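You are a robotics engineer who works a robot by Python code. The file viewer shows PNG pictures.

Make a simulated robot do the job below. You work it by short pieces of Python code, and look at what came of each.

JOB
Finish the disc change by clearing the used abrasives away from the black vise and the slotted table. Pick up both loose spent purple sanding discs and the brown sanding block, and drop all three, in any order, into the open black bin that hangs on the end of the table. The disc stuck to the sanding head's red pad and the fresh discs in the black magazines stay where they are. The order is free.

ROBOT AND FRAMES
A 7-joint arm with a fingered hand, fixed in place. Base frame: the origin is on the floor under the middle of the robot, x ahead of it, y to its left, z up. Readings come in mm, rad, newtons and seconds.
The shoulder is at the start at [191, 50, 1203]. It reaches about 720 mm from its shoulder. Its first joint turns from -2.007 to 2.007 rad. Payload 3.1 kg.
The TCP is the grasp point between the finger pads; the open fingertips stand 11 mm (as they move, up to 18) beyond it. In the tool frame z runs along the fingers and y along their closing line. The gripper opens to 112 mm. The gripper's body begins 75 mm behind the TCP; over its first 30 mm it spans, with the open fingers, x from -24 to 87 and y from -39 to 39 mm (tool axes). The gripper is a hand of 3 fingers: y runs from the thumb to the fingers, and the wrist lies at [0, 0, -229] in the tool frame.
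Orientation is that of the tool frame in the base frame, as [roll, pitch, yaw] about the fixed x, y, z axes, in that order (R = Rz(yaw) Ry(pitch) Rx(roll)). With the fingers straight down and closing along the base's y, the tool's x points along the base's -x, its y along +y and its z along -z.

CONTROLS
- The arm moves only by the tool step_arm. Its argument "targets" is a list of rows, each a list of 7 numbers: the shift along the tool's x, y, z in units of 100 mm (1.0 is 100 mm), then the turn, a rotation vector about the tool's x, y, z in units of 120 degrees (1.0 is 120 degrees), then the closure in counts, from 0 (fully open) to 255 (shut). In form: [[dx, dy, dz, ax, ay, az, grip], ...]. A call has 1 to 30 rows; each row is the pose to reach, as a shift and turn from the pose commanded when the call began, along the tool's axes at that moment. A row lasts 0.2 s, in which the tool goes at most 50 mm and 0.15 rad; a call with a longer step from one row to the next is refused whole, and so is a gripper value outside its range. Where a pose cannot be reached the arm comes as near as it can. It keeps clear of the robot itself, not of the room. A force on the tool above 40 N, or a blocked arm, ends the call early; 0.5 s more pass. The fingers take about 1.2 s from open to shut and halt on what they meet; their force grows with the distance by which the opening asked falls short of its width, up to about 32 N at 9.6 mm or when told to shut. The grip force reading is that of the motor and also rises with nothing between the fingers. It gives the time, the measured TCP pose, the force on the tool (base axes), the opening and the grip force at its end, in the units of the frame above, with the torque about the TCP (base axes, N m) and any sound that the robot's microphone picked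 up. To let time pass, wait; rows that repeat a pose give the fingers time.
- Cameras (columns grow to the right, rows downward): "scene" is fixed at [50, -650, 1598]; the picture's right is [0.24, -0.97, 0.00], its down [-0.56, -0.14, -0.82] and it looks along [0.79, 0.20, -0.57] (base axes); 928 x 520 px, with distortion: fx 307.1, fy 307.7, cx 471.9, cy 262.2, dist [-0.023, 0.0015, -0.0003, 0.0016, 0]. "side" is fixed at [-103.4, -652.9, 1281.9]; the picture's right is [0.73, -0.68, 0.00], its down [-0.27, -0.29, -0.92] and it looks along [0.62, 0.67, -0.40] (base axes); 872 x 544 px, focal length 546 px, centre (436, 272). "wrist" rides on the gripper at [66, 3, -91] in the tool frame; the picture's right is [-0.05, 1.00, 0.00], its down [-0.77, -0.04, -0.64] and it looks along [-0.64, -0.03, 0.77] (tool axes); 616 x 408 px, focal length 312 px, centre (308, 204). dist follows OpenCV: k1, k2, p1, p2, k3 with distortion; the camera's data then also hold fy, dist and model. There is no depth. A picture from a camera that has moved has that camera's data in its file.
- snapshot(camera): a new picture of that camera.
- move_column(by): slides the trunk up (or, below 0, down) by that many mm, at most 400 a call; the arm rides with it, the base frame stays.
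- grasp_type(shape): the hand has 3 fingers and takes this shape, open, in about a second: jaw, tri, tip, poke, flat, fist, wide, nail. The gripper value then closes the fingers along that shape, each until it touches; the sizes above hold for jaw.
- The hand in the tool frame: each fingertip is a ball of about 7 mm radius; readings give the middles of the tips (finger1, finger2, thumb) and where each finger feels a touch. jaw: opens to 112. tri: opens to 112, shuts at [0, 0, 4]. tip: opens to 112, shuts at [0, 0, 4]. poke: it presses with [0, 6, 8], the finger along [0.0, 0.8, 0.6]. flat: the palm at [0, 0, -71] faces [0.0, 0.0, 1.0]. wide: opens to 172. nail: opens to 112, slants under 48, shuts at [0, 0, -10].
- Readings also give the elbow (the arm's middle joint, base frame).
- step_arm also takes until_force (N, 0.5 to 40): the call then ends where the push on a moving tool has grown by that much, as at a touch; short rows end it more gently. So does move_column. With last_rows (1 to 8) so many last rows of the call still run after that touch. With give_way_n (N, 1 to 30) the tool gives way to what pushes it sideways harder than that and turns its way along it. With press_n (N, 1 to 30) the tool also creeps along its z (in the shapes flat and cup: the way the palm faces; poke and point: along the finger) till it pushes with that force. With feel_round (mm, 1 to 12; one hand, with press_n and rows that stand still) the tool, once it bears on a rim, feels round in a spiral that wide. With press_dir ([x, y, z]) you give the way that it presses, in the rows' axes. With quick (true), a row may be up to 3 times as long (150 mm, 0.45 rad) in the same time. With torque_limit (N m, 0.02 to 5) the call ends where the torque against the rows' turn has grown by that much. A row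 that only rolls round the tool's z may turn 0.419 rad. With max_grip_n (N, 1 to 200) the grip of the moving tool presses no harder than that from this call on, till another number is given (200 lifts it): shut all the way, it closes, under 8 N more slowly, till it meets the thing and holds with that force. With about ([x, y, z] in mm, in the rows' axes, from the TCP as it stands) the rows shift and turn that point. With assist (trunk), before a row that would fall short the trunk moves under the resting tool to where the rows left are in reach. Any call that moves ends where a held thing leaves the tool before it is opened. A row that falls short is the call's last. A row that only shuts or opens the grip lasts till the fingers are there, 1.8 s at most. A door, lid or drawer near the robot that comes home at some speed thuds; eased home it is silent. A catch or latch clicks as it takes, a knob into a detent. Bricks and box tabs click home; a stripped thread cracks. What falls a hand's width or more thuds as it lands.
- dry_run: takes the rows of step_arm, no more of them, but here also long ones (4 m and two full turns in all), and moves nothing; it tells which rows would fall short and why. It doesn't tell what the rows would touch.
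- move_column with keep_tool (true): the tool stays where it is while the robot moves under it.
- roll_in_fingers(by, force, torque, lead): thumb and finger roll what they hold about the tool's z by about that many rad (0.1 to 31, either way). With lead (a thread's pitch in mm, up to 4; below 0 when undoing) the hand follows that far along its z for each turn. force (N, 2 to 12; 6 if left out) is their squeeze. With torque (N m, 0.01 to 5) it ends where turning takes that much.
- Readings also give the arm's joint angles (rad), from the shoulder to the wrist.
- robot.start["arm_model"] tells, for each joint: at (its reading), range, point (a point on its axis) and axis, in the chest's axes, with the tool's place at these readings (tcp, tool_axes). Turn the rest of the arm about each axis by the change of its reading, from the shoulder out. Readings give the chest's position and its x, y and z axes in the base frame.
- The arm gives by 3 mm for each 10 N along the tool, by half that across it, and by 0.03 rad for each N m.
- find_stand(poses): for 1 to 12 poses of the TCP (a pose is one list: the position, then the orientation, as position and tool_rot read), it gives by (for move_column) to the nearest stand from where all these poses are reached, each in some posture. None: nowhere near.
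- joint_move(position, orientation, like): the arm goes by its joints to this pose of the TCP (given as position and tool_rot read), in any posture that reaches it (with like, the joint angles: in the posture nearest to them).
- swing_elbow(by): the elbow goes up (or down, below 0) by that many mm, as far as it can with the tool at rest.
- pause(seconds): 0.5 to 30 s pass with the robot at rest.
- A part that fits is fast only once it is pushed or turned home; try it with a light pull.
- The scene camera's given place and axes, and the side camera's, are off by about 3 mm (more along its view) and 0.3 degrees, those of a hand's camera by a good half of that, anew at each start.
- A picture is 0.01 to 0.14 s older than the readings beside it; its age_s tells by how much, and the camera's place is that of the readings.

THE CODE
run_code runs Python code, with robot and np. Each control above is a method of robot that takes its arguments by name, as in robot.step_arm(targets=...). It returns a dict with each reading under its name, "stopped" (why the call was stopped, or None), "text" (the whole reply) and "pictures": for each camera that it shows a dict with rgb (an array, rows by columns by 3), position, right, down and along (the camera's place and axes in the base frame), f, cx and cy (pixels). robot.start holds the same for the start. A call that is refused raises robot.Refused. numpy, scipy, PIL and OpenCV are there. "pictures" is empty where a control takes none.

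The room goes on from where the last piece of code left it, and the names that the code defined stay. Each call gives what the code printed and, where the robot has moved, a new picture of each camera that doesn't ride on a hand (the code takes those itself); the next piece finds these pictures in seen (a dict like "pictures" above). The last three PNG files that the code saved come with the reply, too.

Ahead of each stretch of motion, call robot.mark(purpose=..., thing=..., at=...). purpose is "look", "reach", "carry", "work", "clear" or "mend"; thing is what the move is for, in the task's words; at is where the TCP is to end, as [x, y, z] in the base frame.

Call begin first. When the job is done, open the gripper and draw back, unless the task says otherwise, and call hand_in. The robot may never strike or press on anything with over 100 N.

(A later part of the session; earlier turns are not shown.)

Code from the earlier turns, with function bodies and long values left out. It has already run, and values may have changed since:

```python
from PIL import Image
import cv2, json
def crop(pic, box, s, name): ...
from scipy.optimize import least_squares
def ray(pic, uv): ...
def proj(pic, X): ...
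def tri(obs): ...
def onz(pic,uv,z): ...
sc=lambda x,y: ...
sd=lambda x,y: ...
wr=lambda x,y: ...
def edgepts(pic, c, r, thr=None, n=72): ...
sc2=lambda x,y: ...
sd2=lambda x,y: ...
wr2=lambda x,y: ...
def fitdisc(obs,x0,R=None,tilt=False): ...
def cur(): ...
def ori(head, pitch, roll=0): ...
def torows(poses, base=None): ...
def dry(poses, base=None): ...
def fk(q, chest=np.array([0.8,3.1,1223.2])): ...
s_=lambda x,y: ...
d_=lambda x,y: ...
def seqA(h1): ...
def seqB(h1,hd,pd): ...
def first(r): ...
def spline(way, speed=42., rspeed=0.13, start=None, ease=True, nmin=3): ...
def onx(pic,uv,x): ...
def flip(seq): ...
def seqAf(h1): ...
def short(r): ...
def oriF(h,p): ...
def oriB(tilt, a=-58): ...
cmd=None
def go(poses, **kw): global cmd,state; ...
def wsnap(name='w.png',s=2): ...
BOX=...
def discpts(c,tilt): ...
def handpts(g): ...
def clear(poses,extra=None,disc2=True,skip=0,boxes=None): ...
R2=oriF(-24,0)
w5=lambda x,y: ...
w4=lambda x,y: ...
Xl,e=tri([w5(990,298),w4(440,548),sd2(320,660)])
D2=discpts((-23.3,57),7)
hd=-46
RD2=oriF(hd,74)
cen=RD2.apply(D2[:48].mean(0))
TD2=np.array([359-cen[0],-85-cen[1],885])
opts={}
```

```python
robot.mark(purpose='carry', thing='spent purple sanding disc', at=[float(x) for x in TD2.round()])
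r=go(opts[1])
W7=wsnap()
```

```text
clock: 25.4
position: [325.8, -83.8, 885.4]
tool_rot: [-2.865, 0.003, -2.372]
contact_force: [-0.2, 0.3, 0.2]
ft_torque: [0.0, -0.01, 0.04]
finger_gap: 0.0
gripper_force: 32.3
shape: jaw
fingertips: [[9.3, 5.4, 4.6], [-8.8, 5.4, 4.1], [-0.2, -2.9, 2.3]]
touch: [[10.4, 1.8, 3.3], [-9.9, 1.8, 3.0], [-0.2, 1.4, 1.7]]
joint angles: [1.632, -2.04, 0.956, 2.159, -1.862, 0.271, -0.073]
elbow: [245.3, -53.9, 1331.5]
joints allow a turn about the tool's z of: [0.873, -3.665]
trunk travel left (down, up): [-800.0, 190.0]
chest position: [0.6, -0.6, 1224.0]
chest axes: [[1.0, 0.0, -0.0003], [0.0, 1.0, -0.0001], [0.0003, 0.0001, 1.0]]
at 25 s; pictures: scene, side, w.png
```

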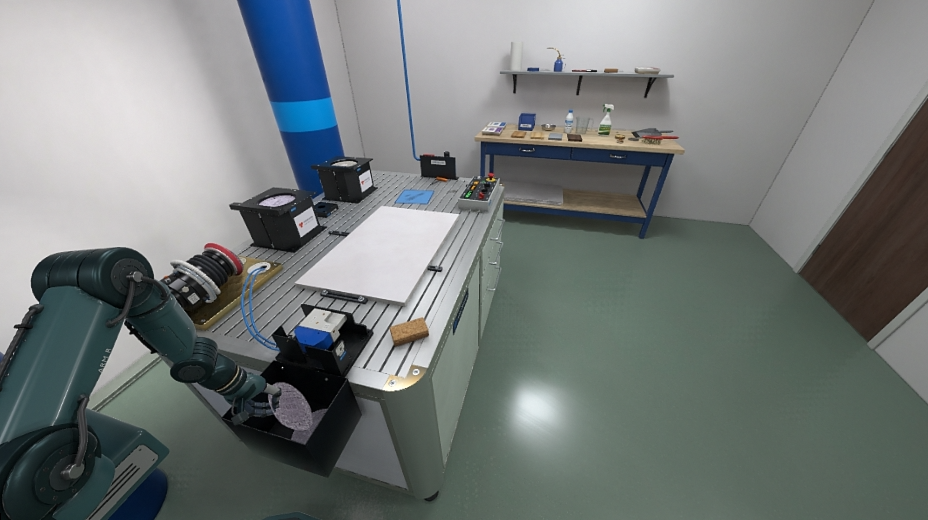

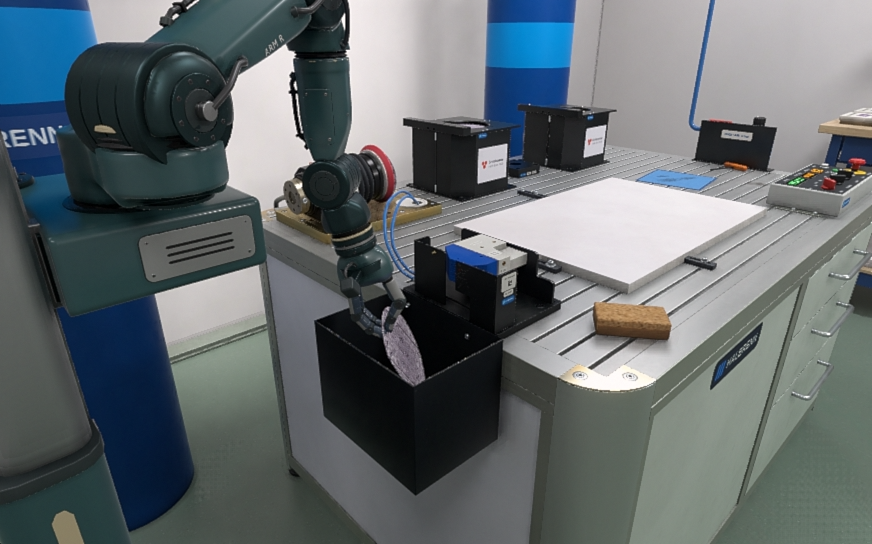

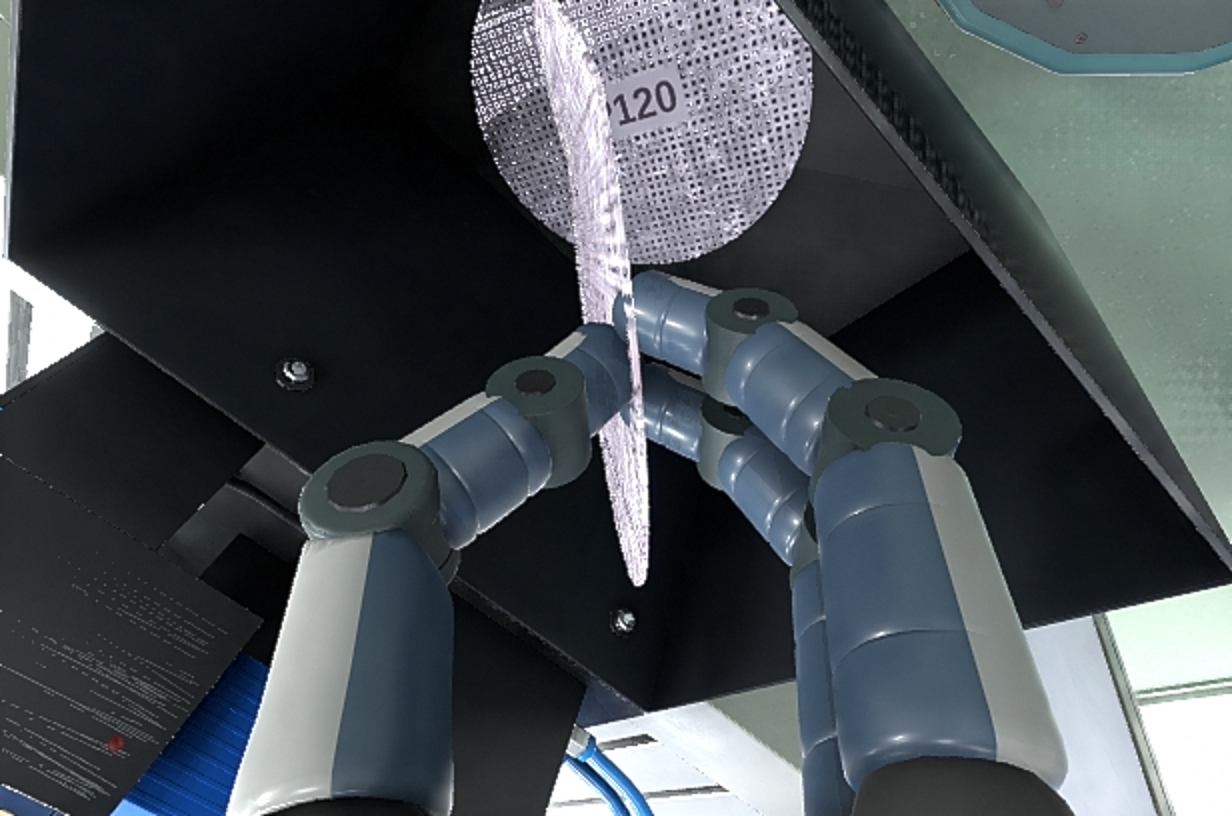

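```python
robot.mark(purpose='clear', thing='spent purple sanding disc', at=[float(x) for x in TD2.round()])
r=go([(TD2,RD2,150)])
W8=wsnap('w.png',1)
SD=robot.snapshot(camera='side')['pictures']['side']; SC=robot.snapshot(camera='scene')['pictures']['scene']
crop(SD,(580,290,690,350),10,'a.png'); crop(SC,(380,305,440,355),16,'b.png')
```

```text
clock: 26.8
position: [325.7, -83.8, 885.4]
tool_rot: [-2.865, 0.003, -2.372]
contact_force: [0.6, -0.4, 0.4]
mean force: [0.18, 0.17, -0.03]
ft_torque: [0.0, -0.01, 0.01]
finger_gap: 45.9
gripper_force: 0.1
shape: jaw
fingertips: [[10.3, 29.4, 3.7], [-9.5, 29.1, 3.7], [0.0, -30.0, 2.8]]
joint angles: [1.632, -2.04, 0.958, 2.159, -1.862, 0.271, -0.073]
elbow: [245.3, -53.9, 1331.5]
joints allow a turn about the tool's z of: [0.873, -3.665]
trunk travel left (down, up): [-800.0, 190.0]
chest position: [0.6, -0.5, 1224.0]
chest axes: [[1.0, 0.0, -0.0003], [0.0, 1.0, -0.0001], [0.0003, 0.0001, 1.0]]
at 27 s; pictures: scene, side, w.png, a.png, b.png
```

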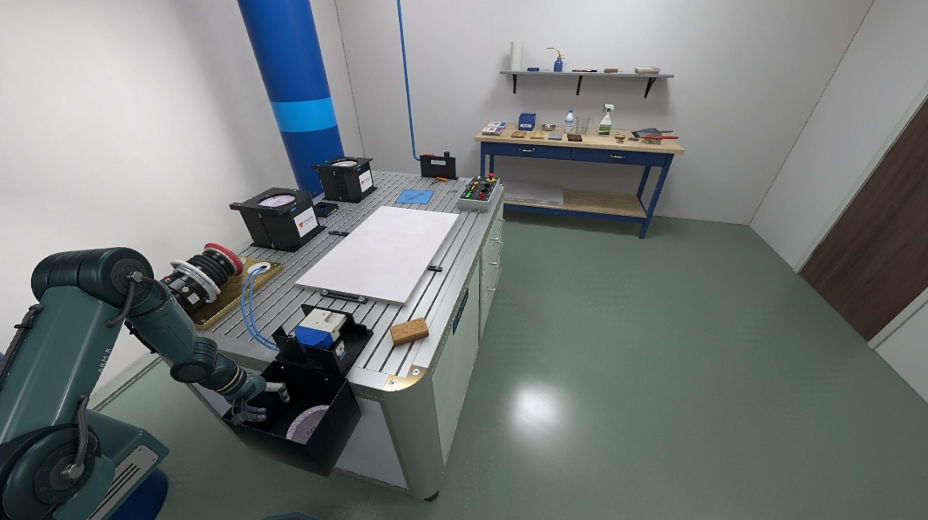

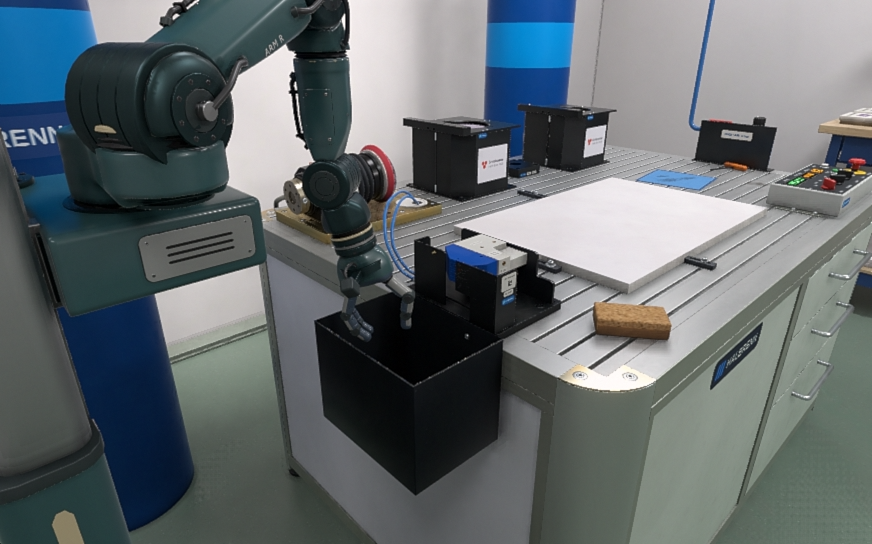

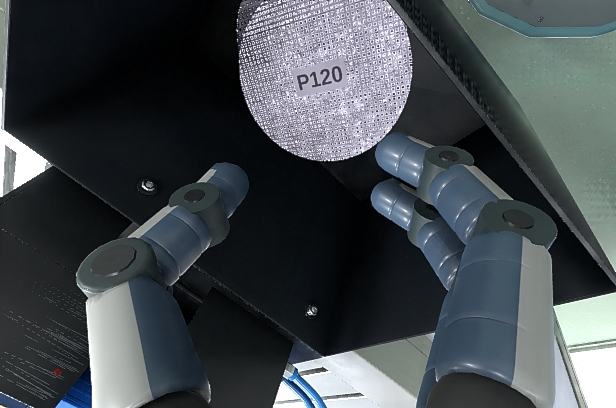

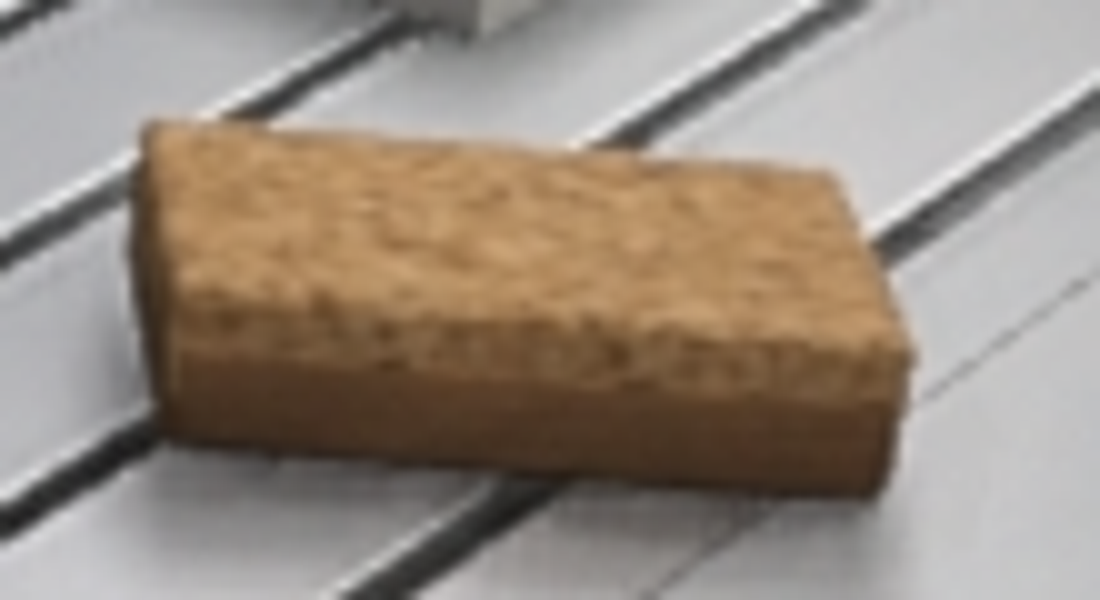

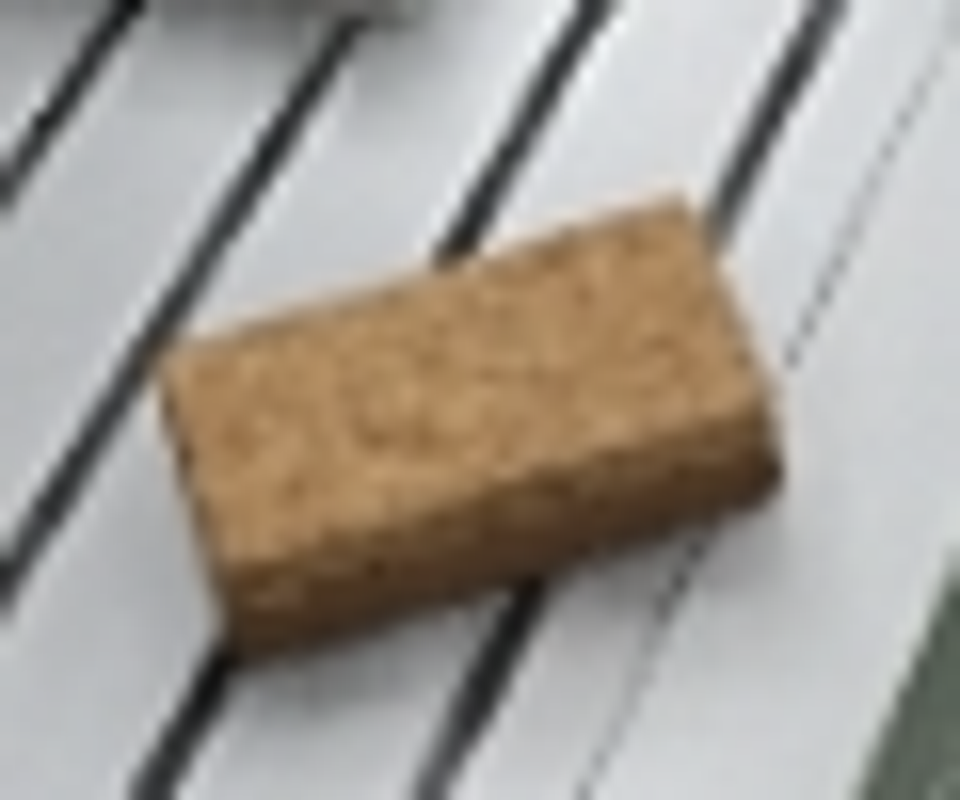

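```python
a_=lambda x,y:(SD,np.array([580+x/10-.5,290+y/10-.5])); b_=lambda x,y:(SC,np.array([380+x/16-.5,305+y/16-.5]))
# corner signs: (long: -1 = left end, short: -1 = near side, top)
obs=[((-1,1,1),a_(146,118)),((-1,-1,1),a_(178,290)),((1,-1,1),a_(915,345)),((1,1,1),a_(836,167)),((-1,-1,0),a_(168,446)),((1,-1,0),a_(886,502)),
     ((-1,1,1),b_(155,353)),((-1,-1,1),b_(222,572)),((1,-1,1),b_(775,398)),((1,1,1),b_(682,188)),((-1,-1,0),b_(238,668)),((1,-1,0),b_(785,492))]
def corner(p,s):
    u=np.array([np.cos(p[2]),np.sin(p[2]),0]);v=np.array([-u[1],u[0],0])
    return np.array([p[0],p[1],849])+s[0]*p[3]/2*u+s[1]*p[4]/2*v+[0,0,s[2]*p[5]]
s=least_squares(lambda p:np.concatenate([proj(pic,corner(p,sg))[0]-uv for sg,(pic,uv) in obs]),[657,-294,-1,110,60,28])
BP=s.x; print(BP.round(2),np.degrees(BP[2]),s.fun.round(1))
ab=np.degrees(BP[2]); u=np.array([np.cos(BP[2]),np.sin(BP[2]),0])
BOX['board']=([762,-232,850],[1500,220,868])
for tilt in (35,40,45):
    RB=oriB(tilt,ab); zb=RB.apply([0,0,1]); GB=np.array([BP[0],BP[1],866.])-6*u
    wayE=[([365,-135,950],oriF(-35,76),110),([470,-250,985],ori(-55,66,125),50),(GB+[0,0,55]-25*u,RB,40)]
    pe=spline(wayE,start=cmd,speed=42,rspeed=0.13)
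    print(tilt,GB.round(),len(pe),clear(pe+[(GB,RB,40)],disc2=False),short(dry(pe+[(GB,RB,40)],cmd[:2])))
```

```text
[ 652.36 -297.66   -0.92  109.07   61.39   27.  ] -52.44248178255909 [-0.3 -0.3  0.3 -0.2 -0.1 -0.1 -0.6 -0.3 -0.8 -0.7 -0.2 -0.5  0.6  0.1
  0.6  0.3  0.7  0.4  1.   0.5  0.9  0.3  0.8  0.4]
35 [ 649. -293.  866.] 15 {('hand', 'table'): (0, 15), ('hand', 'vise'): (8, 4), ('hand', 'binN'): (20, 0)} OK
40 [ 649. -293.  866.] 15 {('hand', 'table'): (0, 15), ('hand', 'vise'): (5, 15), ('hand', 'binN'): (21, 0)} OK
45 [ 649. -293.  866.] 15 {('hand', 'table'): (0, 15), ('hand', 'vise'): (0, 15), ('hand', 'binN'): (21, 0)} OK
at 27 s; pictures: scene, side
```

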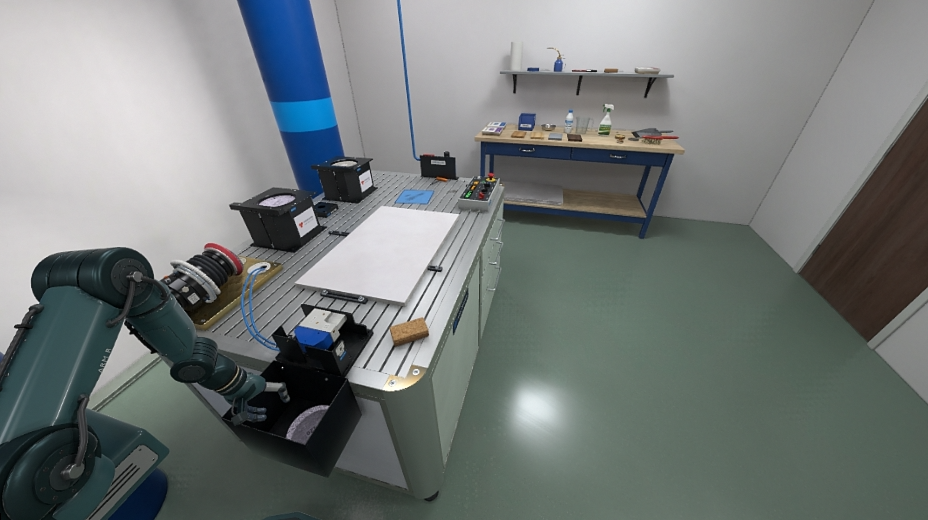

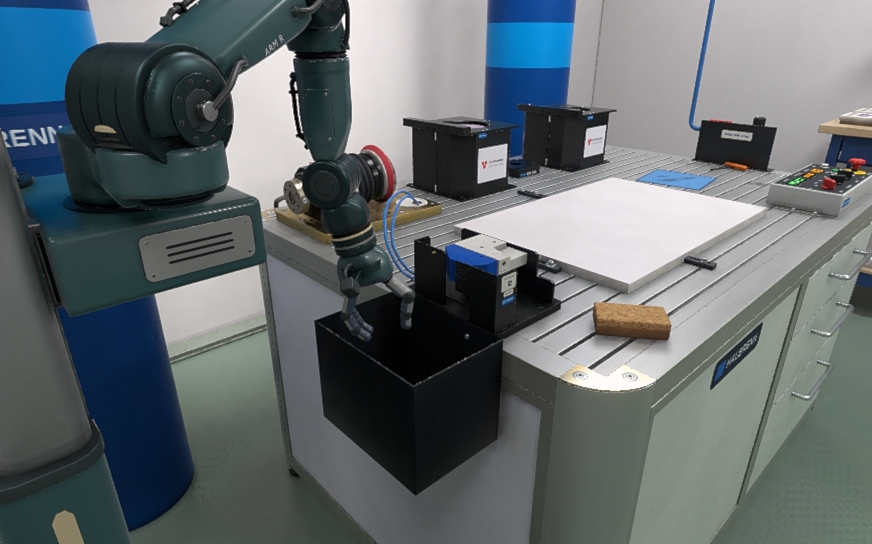

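```python
print(onz(*sd2(815,420),957), onz(*sc2(730,440),957))
BOX.pop('vise',None)
BOX['viseF']=([454,-180,850],[520,25,961]); BOX['viseJ']=([454,-142,850],[620,25,955]); BOX['viseB']=([454,-185,850],[625,25,902])
opts={}
for tilt in (28,31,34):
    RB=oriB(tilt,ab); zb=RB.apply([0,0,1]); GB=np.array([BP[0],BP[1],867.5])-5*u
    wayE=[([345,-135,950],oriF(-40,76),125),([455,-265,985],ori(-55,68,130),60),(GB+[0,0,55]-22*u,RB,35)]
    pe=spline(wayE,start=cmd,speed=42,rspeed=0.13); opts[tilt]=(pe,RB,GB)
    print(tilt,GB.round(),len(pe),clear(pe+[(GB,RB,35)],disc2=False),short(dry(pe+[(GB,RB,35)],cmd[:2])))
```

```text
[ 501.5 -180.1  957. ] [ 505.  -171.8  957. ]
28 [ 649. -294.  868.] 15 {('hand', 'table'): (0, 15), ('hand', 'binN'): (18, 0), ('hand', 'viseF'): (33, 4)}  row 13, 14, 15, 16 (row 13: joint 7 at its end (1 is at the shoulder); short by 15.0 mm and 0.052 rad; another posture of 
31 [ 649. -294.  868.] 15 {('hand', 'table'): (0, 15), ('hand', 'binN'): (18, 0), ('hand', 'viseF'): (33, 4)}  row 15, 16 (row 15: joint 7 at its end (1 is at the shoulder); short by 17.0 mm and 0.052 rad; another posture of the arm 
34 [ 649. -294.  868.] 15 {('hand', 'table'): (0, 15), ('hand', 'binN'): (18, 0), ('hand', 'viseF'): (33, 4), ('hand', 'viseB'): (42, 15)}  row 16 (row 16: joint 7 at its end (1 is at the shoulder); short by 26.0 mm and 0.0 rad; another posture of the arm reache
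at 27 s; pictures: scene, side
```

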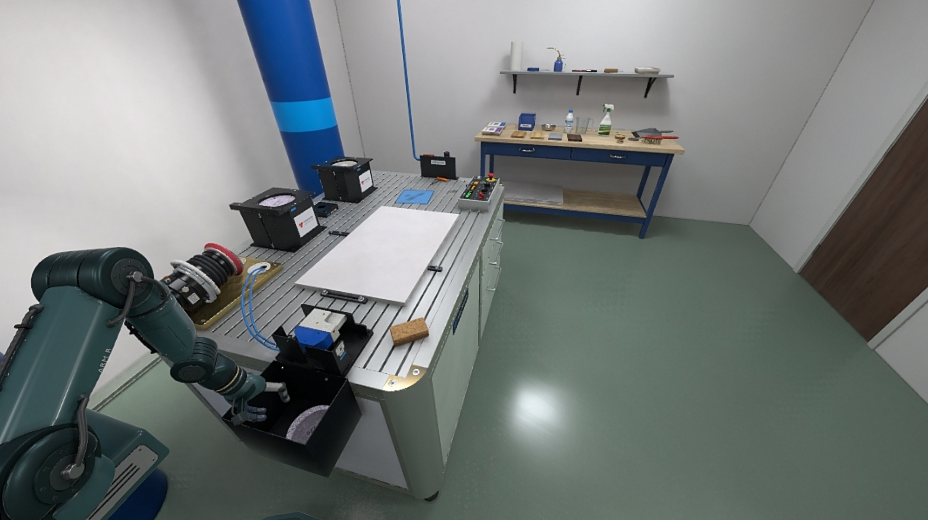

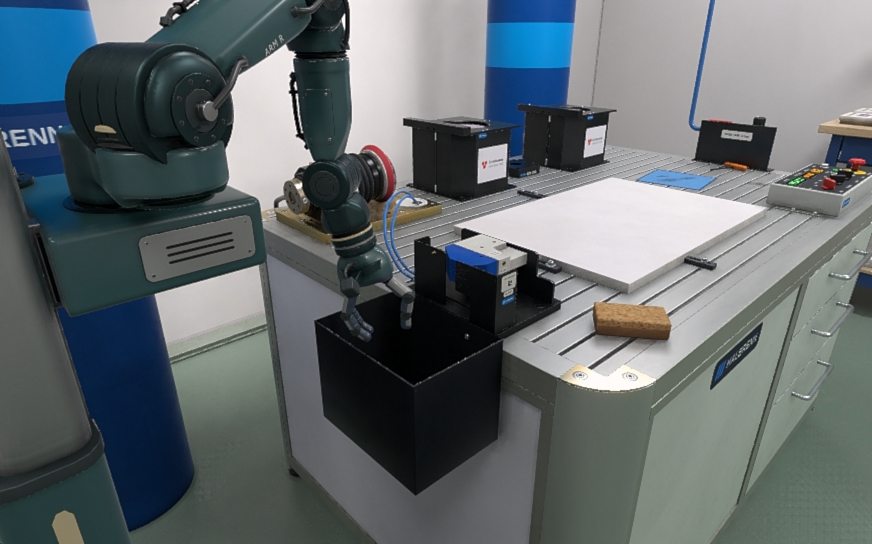

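```python
def blockpts(RB,GB):
    X=np.array([corner(BP,(a,b,c)) for a in (-1,-.5,0,.5,1) for b in(-1,0,1) for c in(0,1)])
    return RB.inv().apply(X-GB)
opts={}
for tilt in (36,38,41):
    RB=oriB(tilt,ab); zb=RB.apply([0,0,1]); GB=np.array([BP[0],BP[1],868.])-10*u
    wayE=[([345,-135,950],oriF(-40,76),125),([455,-265,985],ori(-55,65,130),60),(GB+[0,0,50]-22*u,RB,35)]
    pe=spline(wayE,start=cmd,speed=42,rspeed=0.13); opts[tilt]=(pe,RB,GB)
    RF=ori(-80,68,90)
    wayF=[(GB+[-25,-3,50],RB,255),([480,-290,945],ori(-65,60,90),255),([375,-185,940],ori(-78,66,90),255),([362,-100,860],RF,255)]
    print(tilt,GB.round(),len(pe),clear(pe+[(GB,RB,35)],disc2=False),short(dry(pe+[(GB,RB,35)]+wayF,cmd[:2])), short(dry(pe+[(GB+[6,-4,-3],RB,35)],cmd[:2])))
```

```text
36 [ 646. -290.  868.] 15 {('hand', 'table'): (0, 15), ('hand', 'binN'): (18, 0), ('hand', 'viseF'): (34, 4), ('hand', 'viseB'): (36, 15)} OK OK
38 [ 646. -290.  868.] 15 {('hand', 'table'): (0, 15), ('hand', 'binN'): (18, 0), ('hand', 'viseF'): (34, 4), ('hand', 'viseJ'): (43, 15), ('hand', 'viseB'): (34, 15)} OK OK
41 [ 646. -290.  868.] 16 {('hand', 'table'): (0, 16), ('hand', 'binN'): (18, 0), ('hand', 'viseF'): (33, 16), ('hand', 'viseJ'): (35, 16), ('hand', 'viseB'): (31, 16)} OK OK
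at 27 s; pictures: scene, side
```

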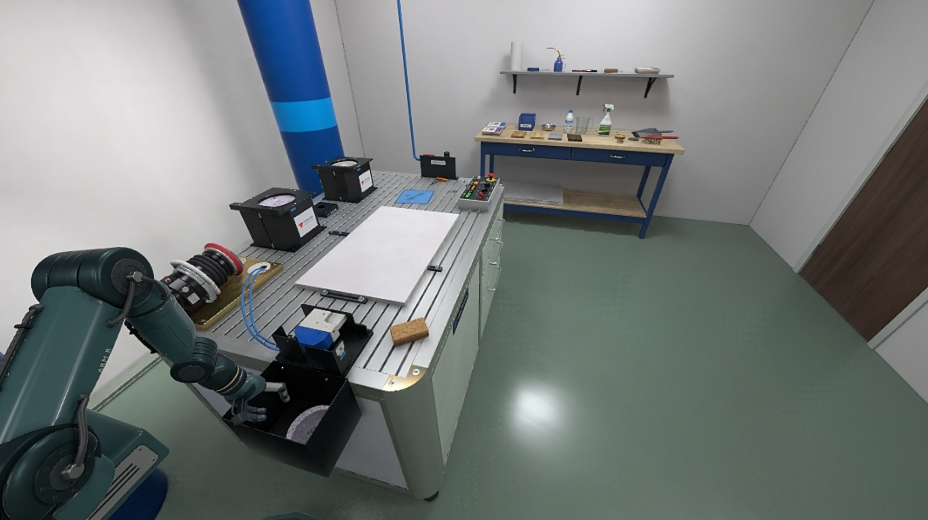

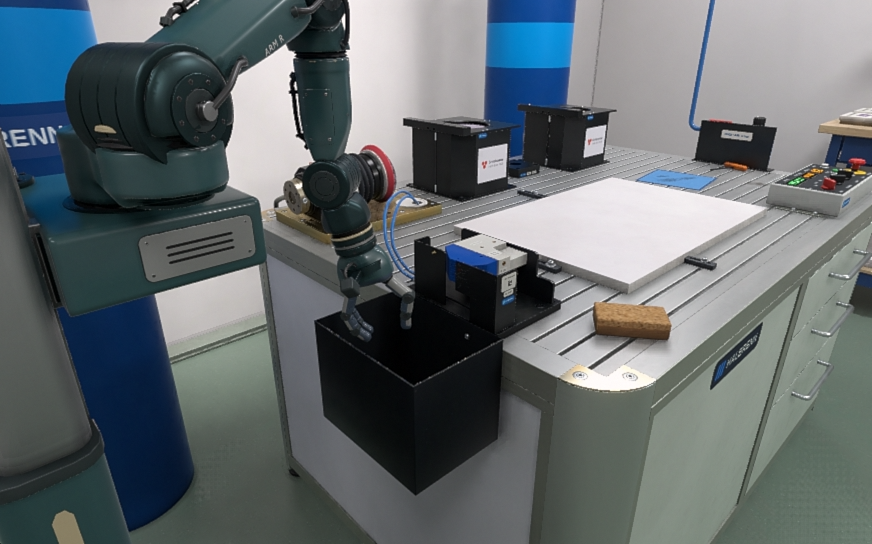

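```python
pe,RB,GB=opts[38]
robot.mark(purpose='reach', thing='brown sanding block', at=[float(x) for x in GB.round()])
r=go(pe)
W9=robot.snapshot(camera='wrist')['pictures']['wrist']
im=np.array(Image.fromarray(W9['rgb']).resize((1232,816),Image.BICUBIC))
for sg in [(a,b,c) for a in(-1,1) for b in(-1,1) for c in(0,1)]:
    q=(proj(W9,corner(BP,sg))[0]+.5)*2; cv2.circle(im,tuple(q.astype(int)),4,(255,0,0) if sg[2] else (0,255,0),-1)
Image.fromarray(im).save('w.png')
```

```text
clock: 30.5
position: [634.2, -274.3, 918.2]
tool_rot: [-3.141, -0.66, -0.92]
contact_force: [0.1, 0.3, -0.6]
ft_torque: [0.01, 0.0, 0.03]
finger_gap: 94.4
gripper_force: 0.1
shape: jaw
fingertips: [[10.0, 55.7, 3.5], [-9.9, 55.4, 4.6], [0.3, -56.0, 2.8]]
joint angles: [0.394, -0.098, 1.192, 1.424, -1.674, 0.367, -2.515]
elbow: [409.1, -123.1, 1280.9]
joints allow a turn about the tool's z of: [6.283, -0.524]
trunk travel left (down, up): [-800.0, 190.0]
chest position: [4.1, 0.6, 1225.1]
chest axes: [[1.0, 0.0, -0.0022], [0.0, 1.0, -0.0001], [0.0022, 0.0001, 1.0]]
at 30 s; pictures: scene, side, w.png
```

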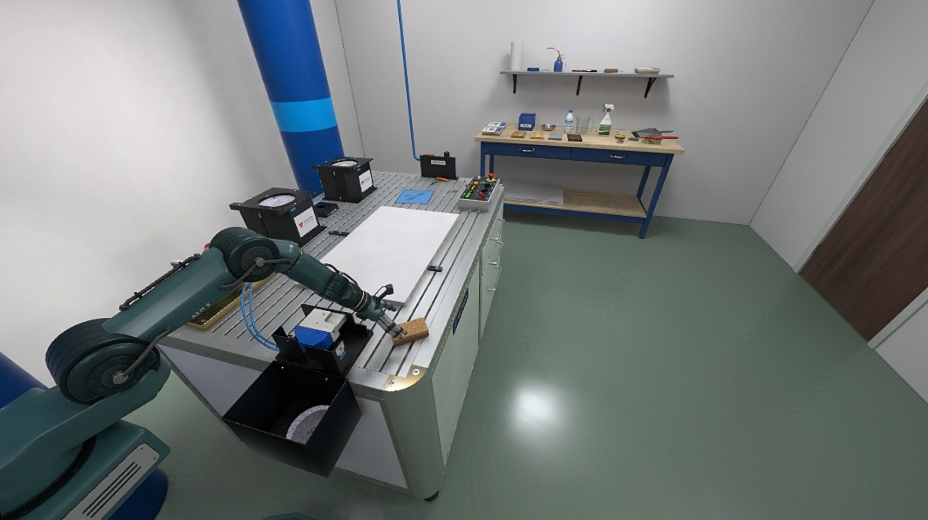

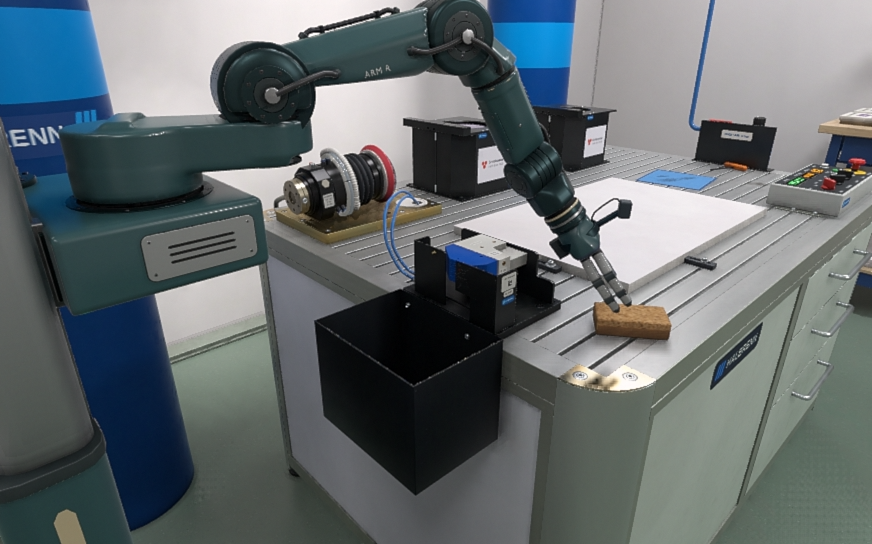

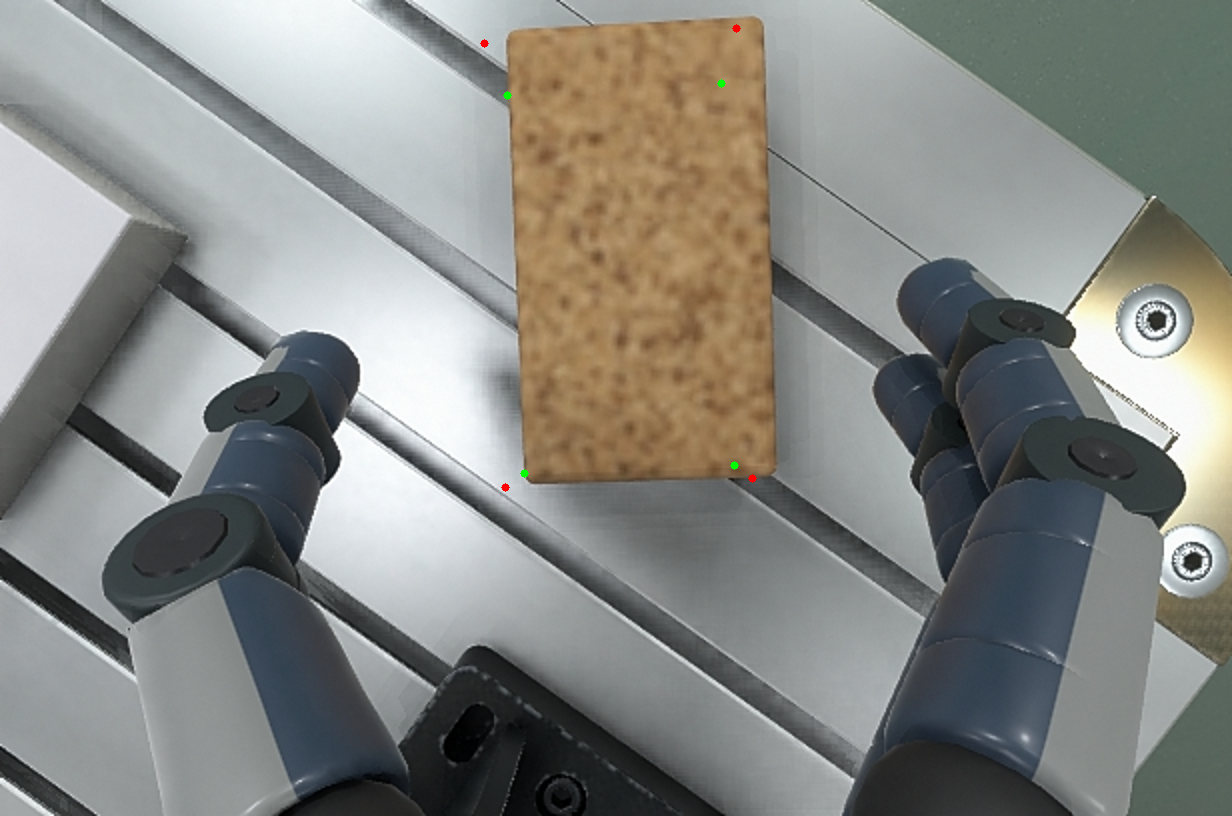

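```python
w9=lambda x,y:(W9,np.array([x/2-.5,y/2-.5]))
print(tri([w9(1156,320),sc(984,567),sd(1049,589)]), tri([w9(1193,562),sc(889,612),sd(899,586)]))
for o in ([w9(527,484),a_(146,118),b_(155,353)],[w9(777,476),a_(178,290),b_(222,572)],[w9(763,15),a_(915,345),b_(775,398)],[w9(507,30),a_(836,167),b_(682,188)]): print(tri(o))
for z in (876,879):
    C=np.array([onz(*w9(*q),z) for q in [(527,484),(777,476),(763,15),(507,30)]])
    d=(C[2]+C[3]-C[0]-C[1])/2
    print(z,C.mean(0),np.linalg.norm(d),np.linalg.norm(C[1]+C[2]-C[0]-C[3])/2,np.degrees(np.arctan2(d[1],d[0])))
```

```text
(array([ 524.3, -370.8,  852.7]), [array([-2.2,  3.8]), array([0.6, 0.5]), array([ 0.7, -1.3])]) (array([ 475.3, -322.4,  852.5]), [array([-1.9,  4.3]), array([0.9, 0.6]), array([ 0.5, -1.1])])
(array([ 639.2, -238.5,  879.2]), [array([-2.1,  3.3]), array([-0. , -0.7]), array([0.7, 0.5])])
(array([ 591. , -275.3,  879.6]), [array([-1.9,  3.3]), array([ 0.4, -1. ]), array([0.5, 0.6])])
(array([ 656.6, -361.2,  880.8]), [array([-1.4,  3.9]), array([ 0. , -1.5]), array([0.6, 0.5])])
(array([ 704.2, -324.4,  881.5]), [array([-1.4,  3.5]), array([-0.4, -1.7]), array([0.8, 0.7])])
876 [ 648.75  -302.675  876.   ] 111.38533341513147 61.952905500872234 -52.569405585855044
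879 [ 648.4   -302.125  879.   ] 109.2452401709109 60.672584418335155 -52.5689111825122
at 30 s; pictures: none, as the robot has not moved
```

```python
BP[:2]=[648.4,-302.1]; BP[5]=30
GB=np.array([BP[0],BP[1],869.5])-9*u+[-1,1,0]
pp=spline([(GB,RB,50)],start=cmd,speed=20)
d=short(dry(pp,cmd[:2])); print(GB,d)
if d=='OK':
    robot.mark(purpose='reach', thing='brown sanding block', at=[float(x) for x in GB.round()])
    r=go(pp+[(GB,RB,255)])
    W10=wsnap()
```

```text
[ 641.913982   -293.96532366  869.5       ] OK
clock: 34.6
position: [642.3, -295.1, 870.4]
tool_rot: [-3.139, -0.657, -0.922]
contact_force: [0.3, -0.5, 0.2]
ft_torque: [0.01, 0.0, 0.02]
finger_gap: 54.3
gripper_force: 32.1
shape: jaw
fingertips: [[10.2, 33.2, 3.5], [-10.2, 32.9, 3.6], [0.1, -37.3, 3.5]]
touch: [[10.2, 28.9, 3.5], [-10.6, 28.5, 3.9], [-0.3, -33.5, 3.7]]
joint angles: [0.386, -0.042, 1.426, 1.147, -1.602, 0.337, -2.634]
elbow: [418.2, -135.6, 1224.0]
joints allow a turn about the tool's z of: [6.283, -0.349]
trunk travel left (down, up): [-800.0, 190.0]
chest position: [4.1, 0.4, 1225.1]
chest axes: [[1.0, 0.0, -0.0022], [0.0, 1.0, 0.0001], [0.0022, -0.0001, 1.0]]
at 35 s; pictures: scene, side, w.png
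```

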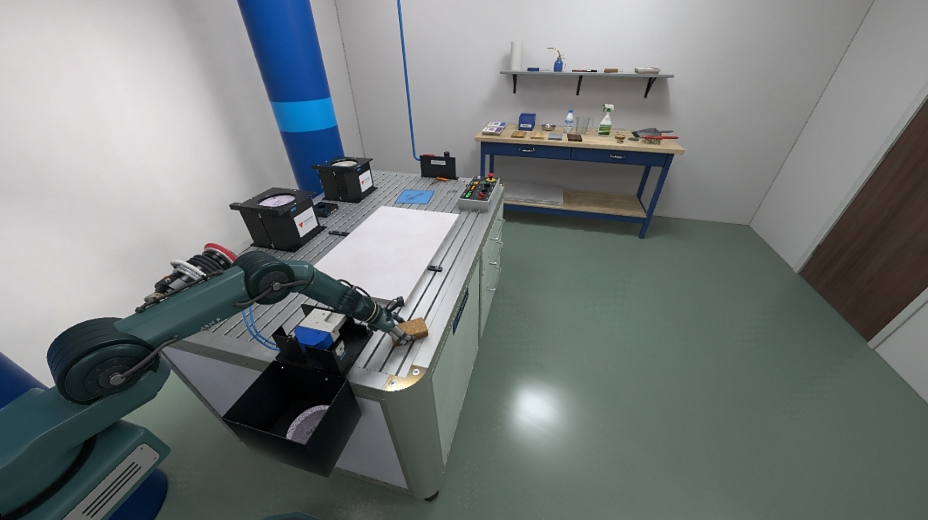

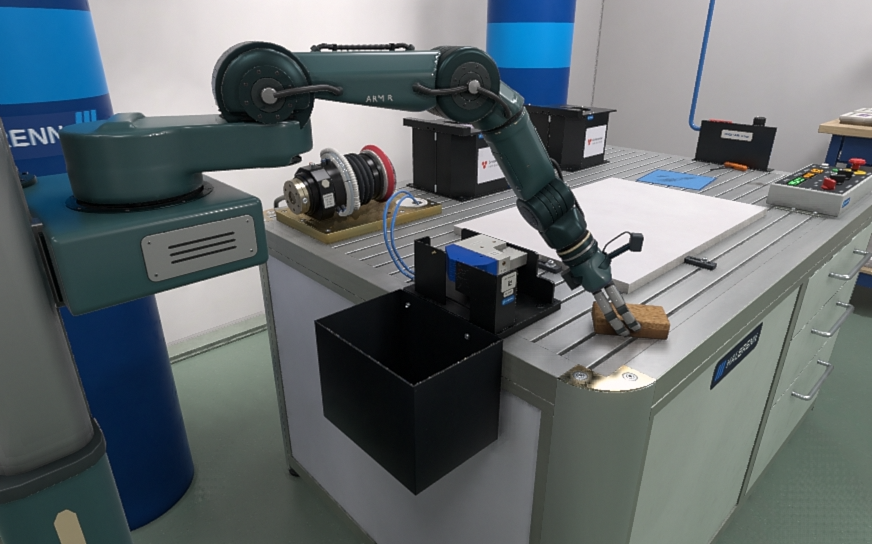

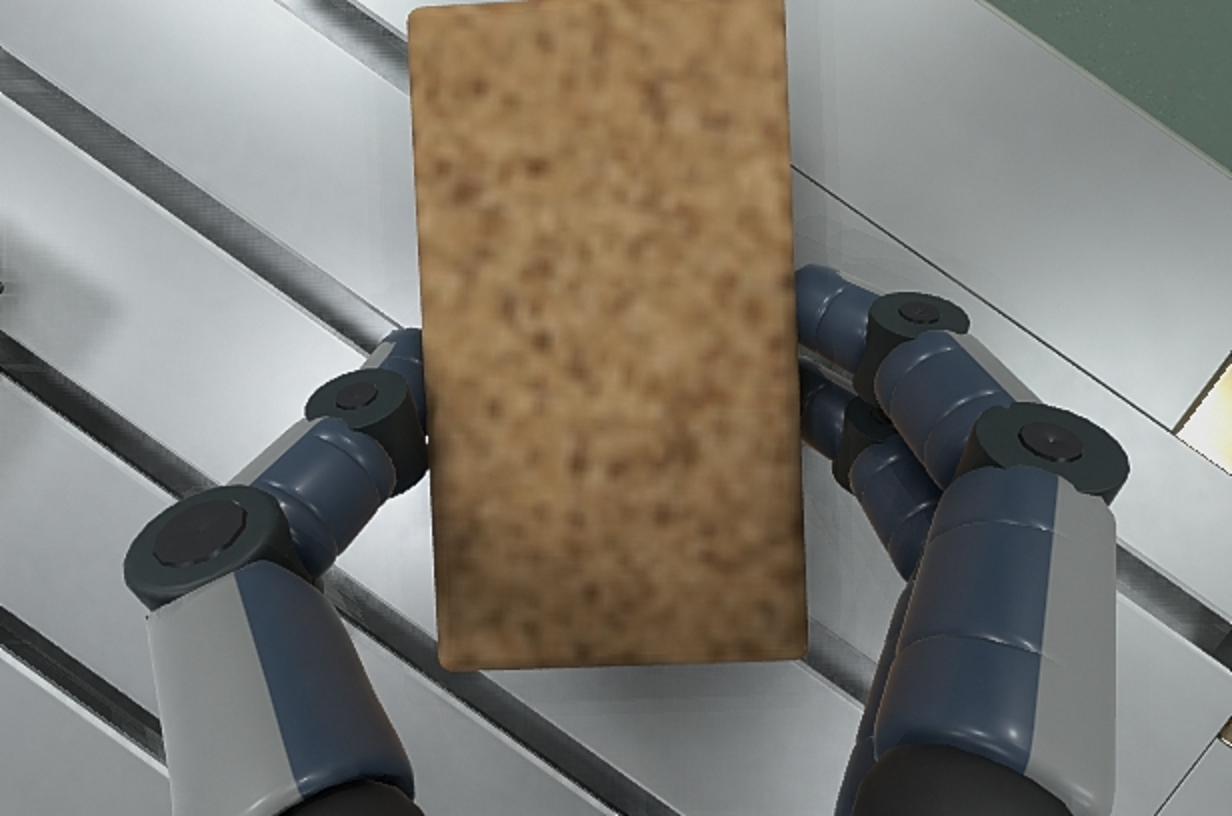

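```python
BPts=blockpts(RB,GB)
RF=ori(-82,62,90); TF=np.array([360,-92,800.])
wayF=[(GB+[-22,-2,42],RB,255),([490,-290,945],ori(-64,57,90),255),([385,-205,942],ori(-77,60,90),255),([361,-112,905],ori(-81,62,90),255),(TF,RF,255)]
pf=spline(wayF,start=cmd,speed=40,rspeed=0.12)
c=clear(pf+[(TF,RF,70)],BPts,disc2=False,skip=2); d=short(dry(pf,cmd[:2])); print(len(pf),c,d)
if d=='OK' and min(v[0] for v in c.values())>=18:
    robot.mark(purpose='carry', thing='brown sanding block', at=[float(x) for x in TF])
    r=go(pf)
    W11=wsnap()
```

```text
16 {('hand', 'table'): (31, 16), ('hand', 'binN'): (20, 16), ('hand', 'binL'): (38, 15), ('hand', 'binF'): (26, 16), ('hand', 'viseF'): (14, 8), ('hand', 'viseJ'): (35, 9), ('hand', 'viseB'): (36, 16), ('obj', 'table'): (43, 2), ('obj', 'binR'): (19, 11), ('obj', 'binF'): (44, 12), ('obj', 'viseF'): (26, 7), ('obj', 'viseB'): (35, 7)} OK
at 35 s; pictures: scene, side
```

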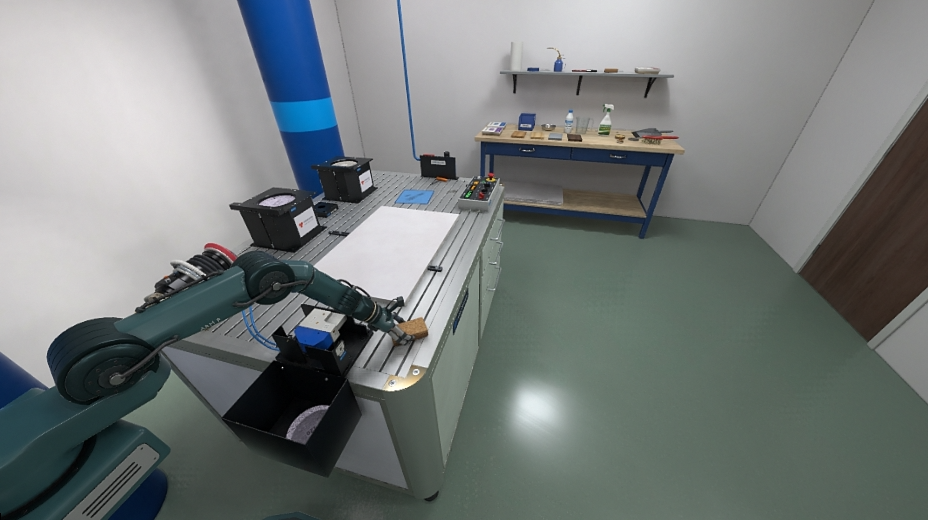

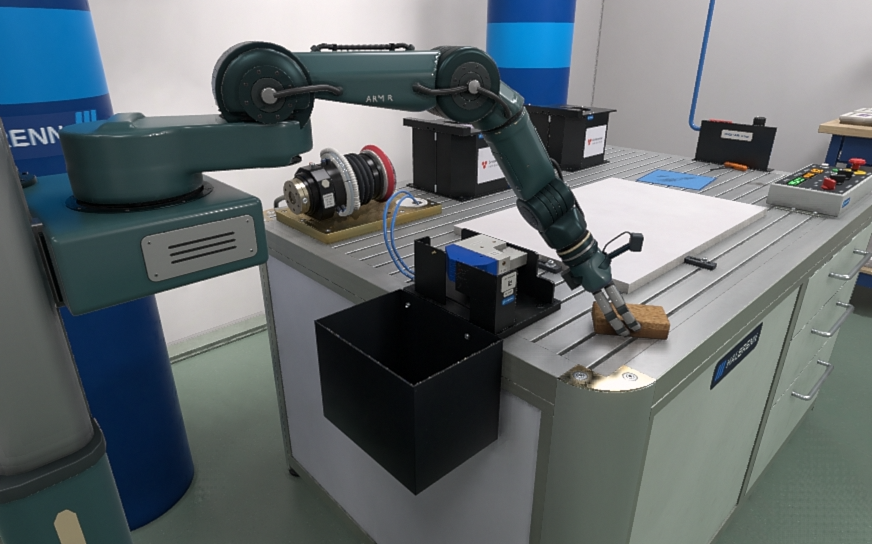

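```python
RF=ori(-84,62,90); TF=np.array([361,-88,805.])
wayF=[(GB+[-22,-3,44],RB,255),([480,-300,958],ori(-64,57,90),255),([368,-222,958],ori(-78,60,90),255),([359,-106,912],ori(-83,62,90),255),(TF,RF,255)]
pf=spline(wayF,start=cmd,speed=42,rspeed=0.12)
c=clear([(a,b,115) for a,b,_ in pf]+[(TF,RF,75)],BPts,disc2=False,skip=2); d=short(dry(pf,cmd[:2])); print(len(pf),c,d)
if d=='OK' and min(v[0] for v in c.values())>=18:
    robot.mark(purpose='carry', thing='brown sanding block', at=[float(x) for x in TF])
    r=go(pf)
    W11=wsnap()
```

```text
16 {('hand', 'table'): (30, 16), ('hand', 'binN'): (23, 16), ('hand', 'binL'): (39, 16), ('hand', 'binF'): (25, 16), ('hand', 'viseF'): (34, 8), ('hand', 'viseJ'): (34, 16), ('hand', 'viseB'): (34, 16), ('obj', 'binR'): (28, 12)} OK
clock: 38.3
position: [360.4, -87.2, 805.8]
tool_rot: [-3.14, -0.489, -1.462]
contact_force: [-0.6, -0.4, -0.7]
ft_torque: [0.0, -0.01, 0.01]
finger_gap: 53.8
gripper_force: 31.5
shape: jaw
fingertips: [[10.2, 33.2, 3.5], [-10.2, 32.9, 3.6], [0.1, -37.3, 3.5]]
touch: [[9.9, 28.3, 4.2], [-10.1, 28.8, 4.0], [0.2, -33.0, 2.5]]
joint angles: [0.731, -1.286, 1.269, 2.107, -1.595, 0.438, -1.049]
elbow: [363.5, 27.5, 1236.4]
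joints allow a turn about the tool's z of: [4.712, -2.269]
trunk travel left (down, up): [-800.0, 190.0]
chest position: [1.7, 0.8, 1199.4]
chest axes: [[1.0, 0.0, -0.0014], [0.0, 1.0, -0.0007], [0.0014, 0.0007, 1.0]]
at 38 s; pictures: scene, side, w.png
```

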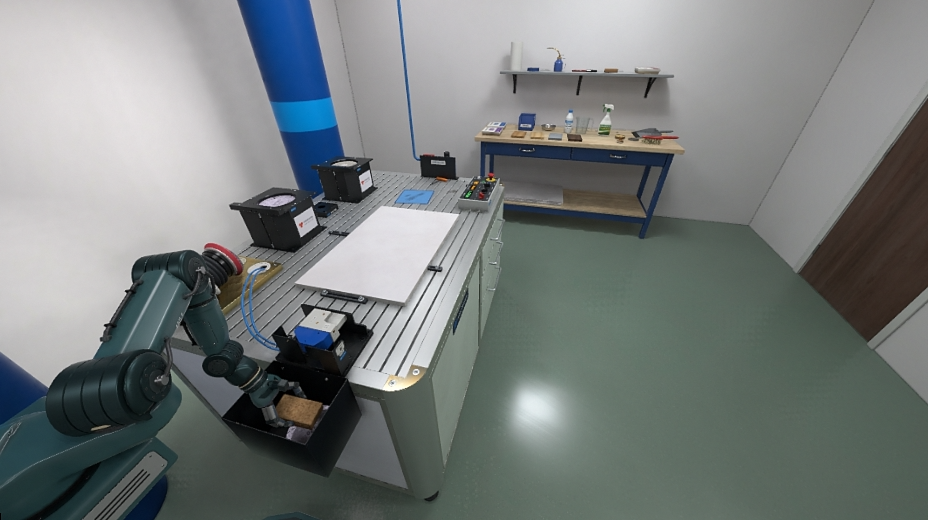

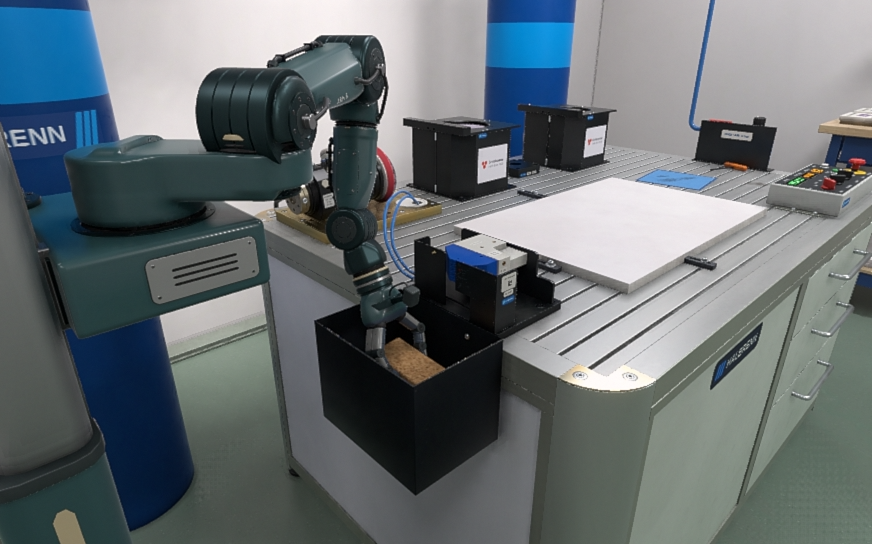

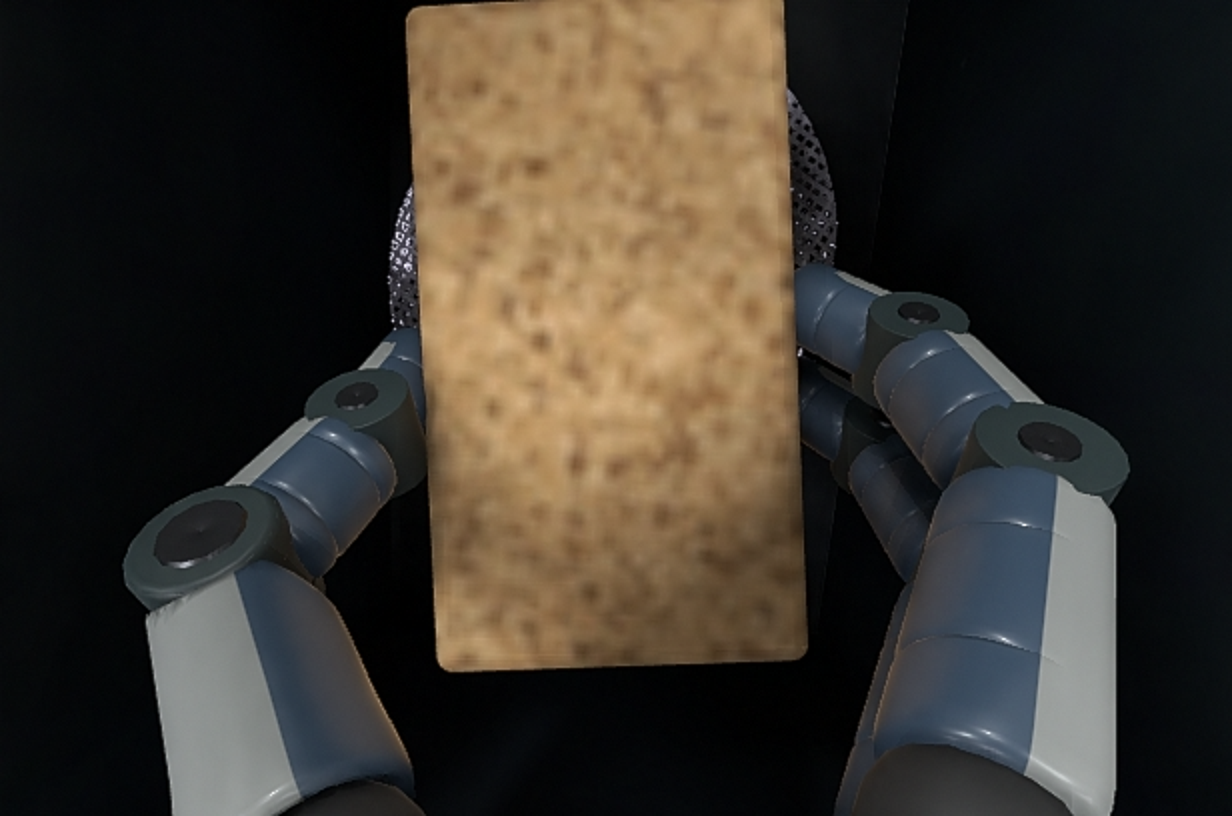

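```python
TE=np.array([355,0,1020.])
pg=spline([([359,-62,900],RF,70),(TE,RF,0)],start=(TF,RF,75),speed=42)
rows=[(TF,RF,75)]+pg
c=clear(rows,disc2=False); d=short(dry(rows,cmd[:2])); print(c,d)
if d=='OK' and min(v[0] for v in c.values())>=15:
    robot.mark(purpose='clear', thing='brown sanding block', at=[float(x) for x in TE])
    r=go(rows)
    W12=wsnap()
    crop(robot.snapshot(camera='scene')['pictures']['scene'],(130,140,510,490),3,'a.png')
```

```text
{('hand', 'table'): (30, 0), ('hand', 'binN'): (22, 2), ('hand', 'binL'): (39, 0), ('hand', 'binF'): (25, 0), ('hand', 'viseF'): (32, 6), ('hand', 'viseJ'): (32, 6), ('hand', 'viseB'): (34, 0)} OK
clock: 42.3
position: [354.4, -2.2, 1019.9]
tool_rot: [-3.14, -0.489, -1.462]
contact_force: [0.5, -0.4, -0.2]
ft_torque: [0.01, -0.01, 0.02]
finger_gap: 110.7
gripper_force: 0.0
shape: jaw
fingertips: [[9.5, 62.8, 4.4], [-9.4, 62.9, 4.2], [0.0, -63.5, 3.7]]
joint angles: [0.346, -1.138, 0.26, 2.48, -0.534, 0.798, -2.004]
elbow: [257.1, 15.6, 1419.4]
joints allow a turn about the tool's z of: [5.061, -0.873]
trunk travel left (down, up): [-776.0, 214.0]
chest position: [1.3, 1.7, 1199.9]
chest axes: [[1.0, 0.0, -0.0011], [0.0, 1.0, -0.0011], [0.0011, 0.0011, 1.0]]
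at 42 s; pictures: scene, side, w.png, a.png
```

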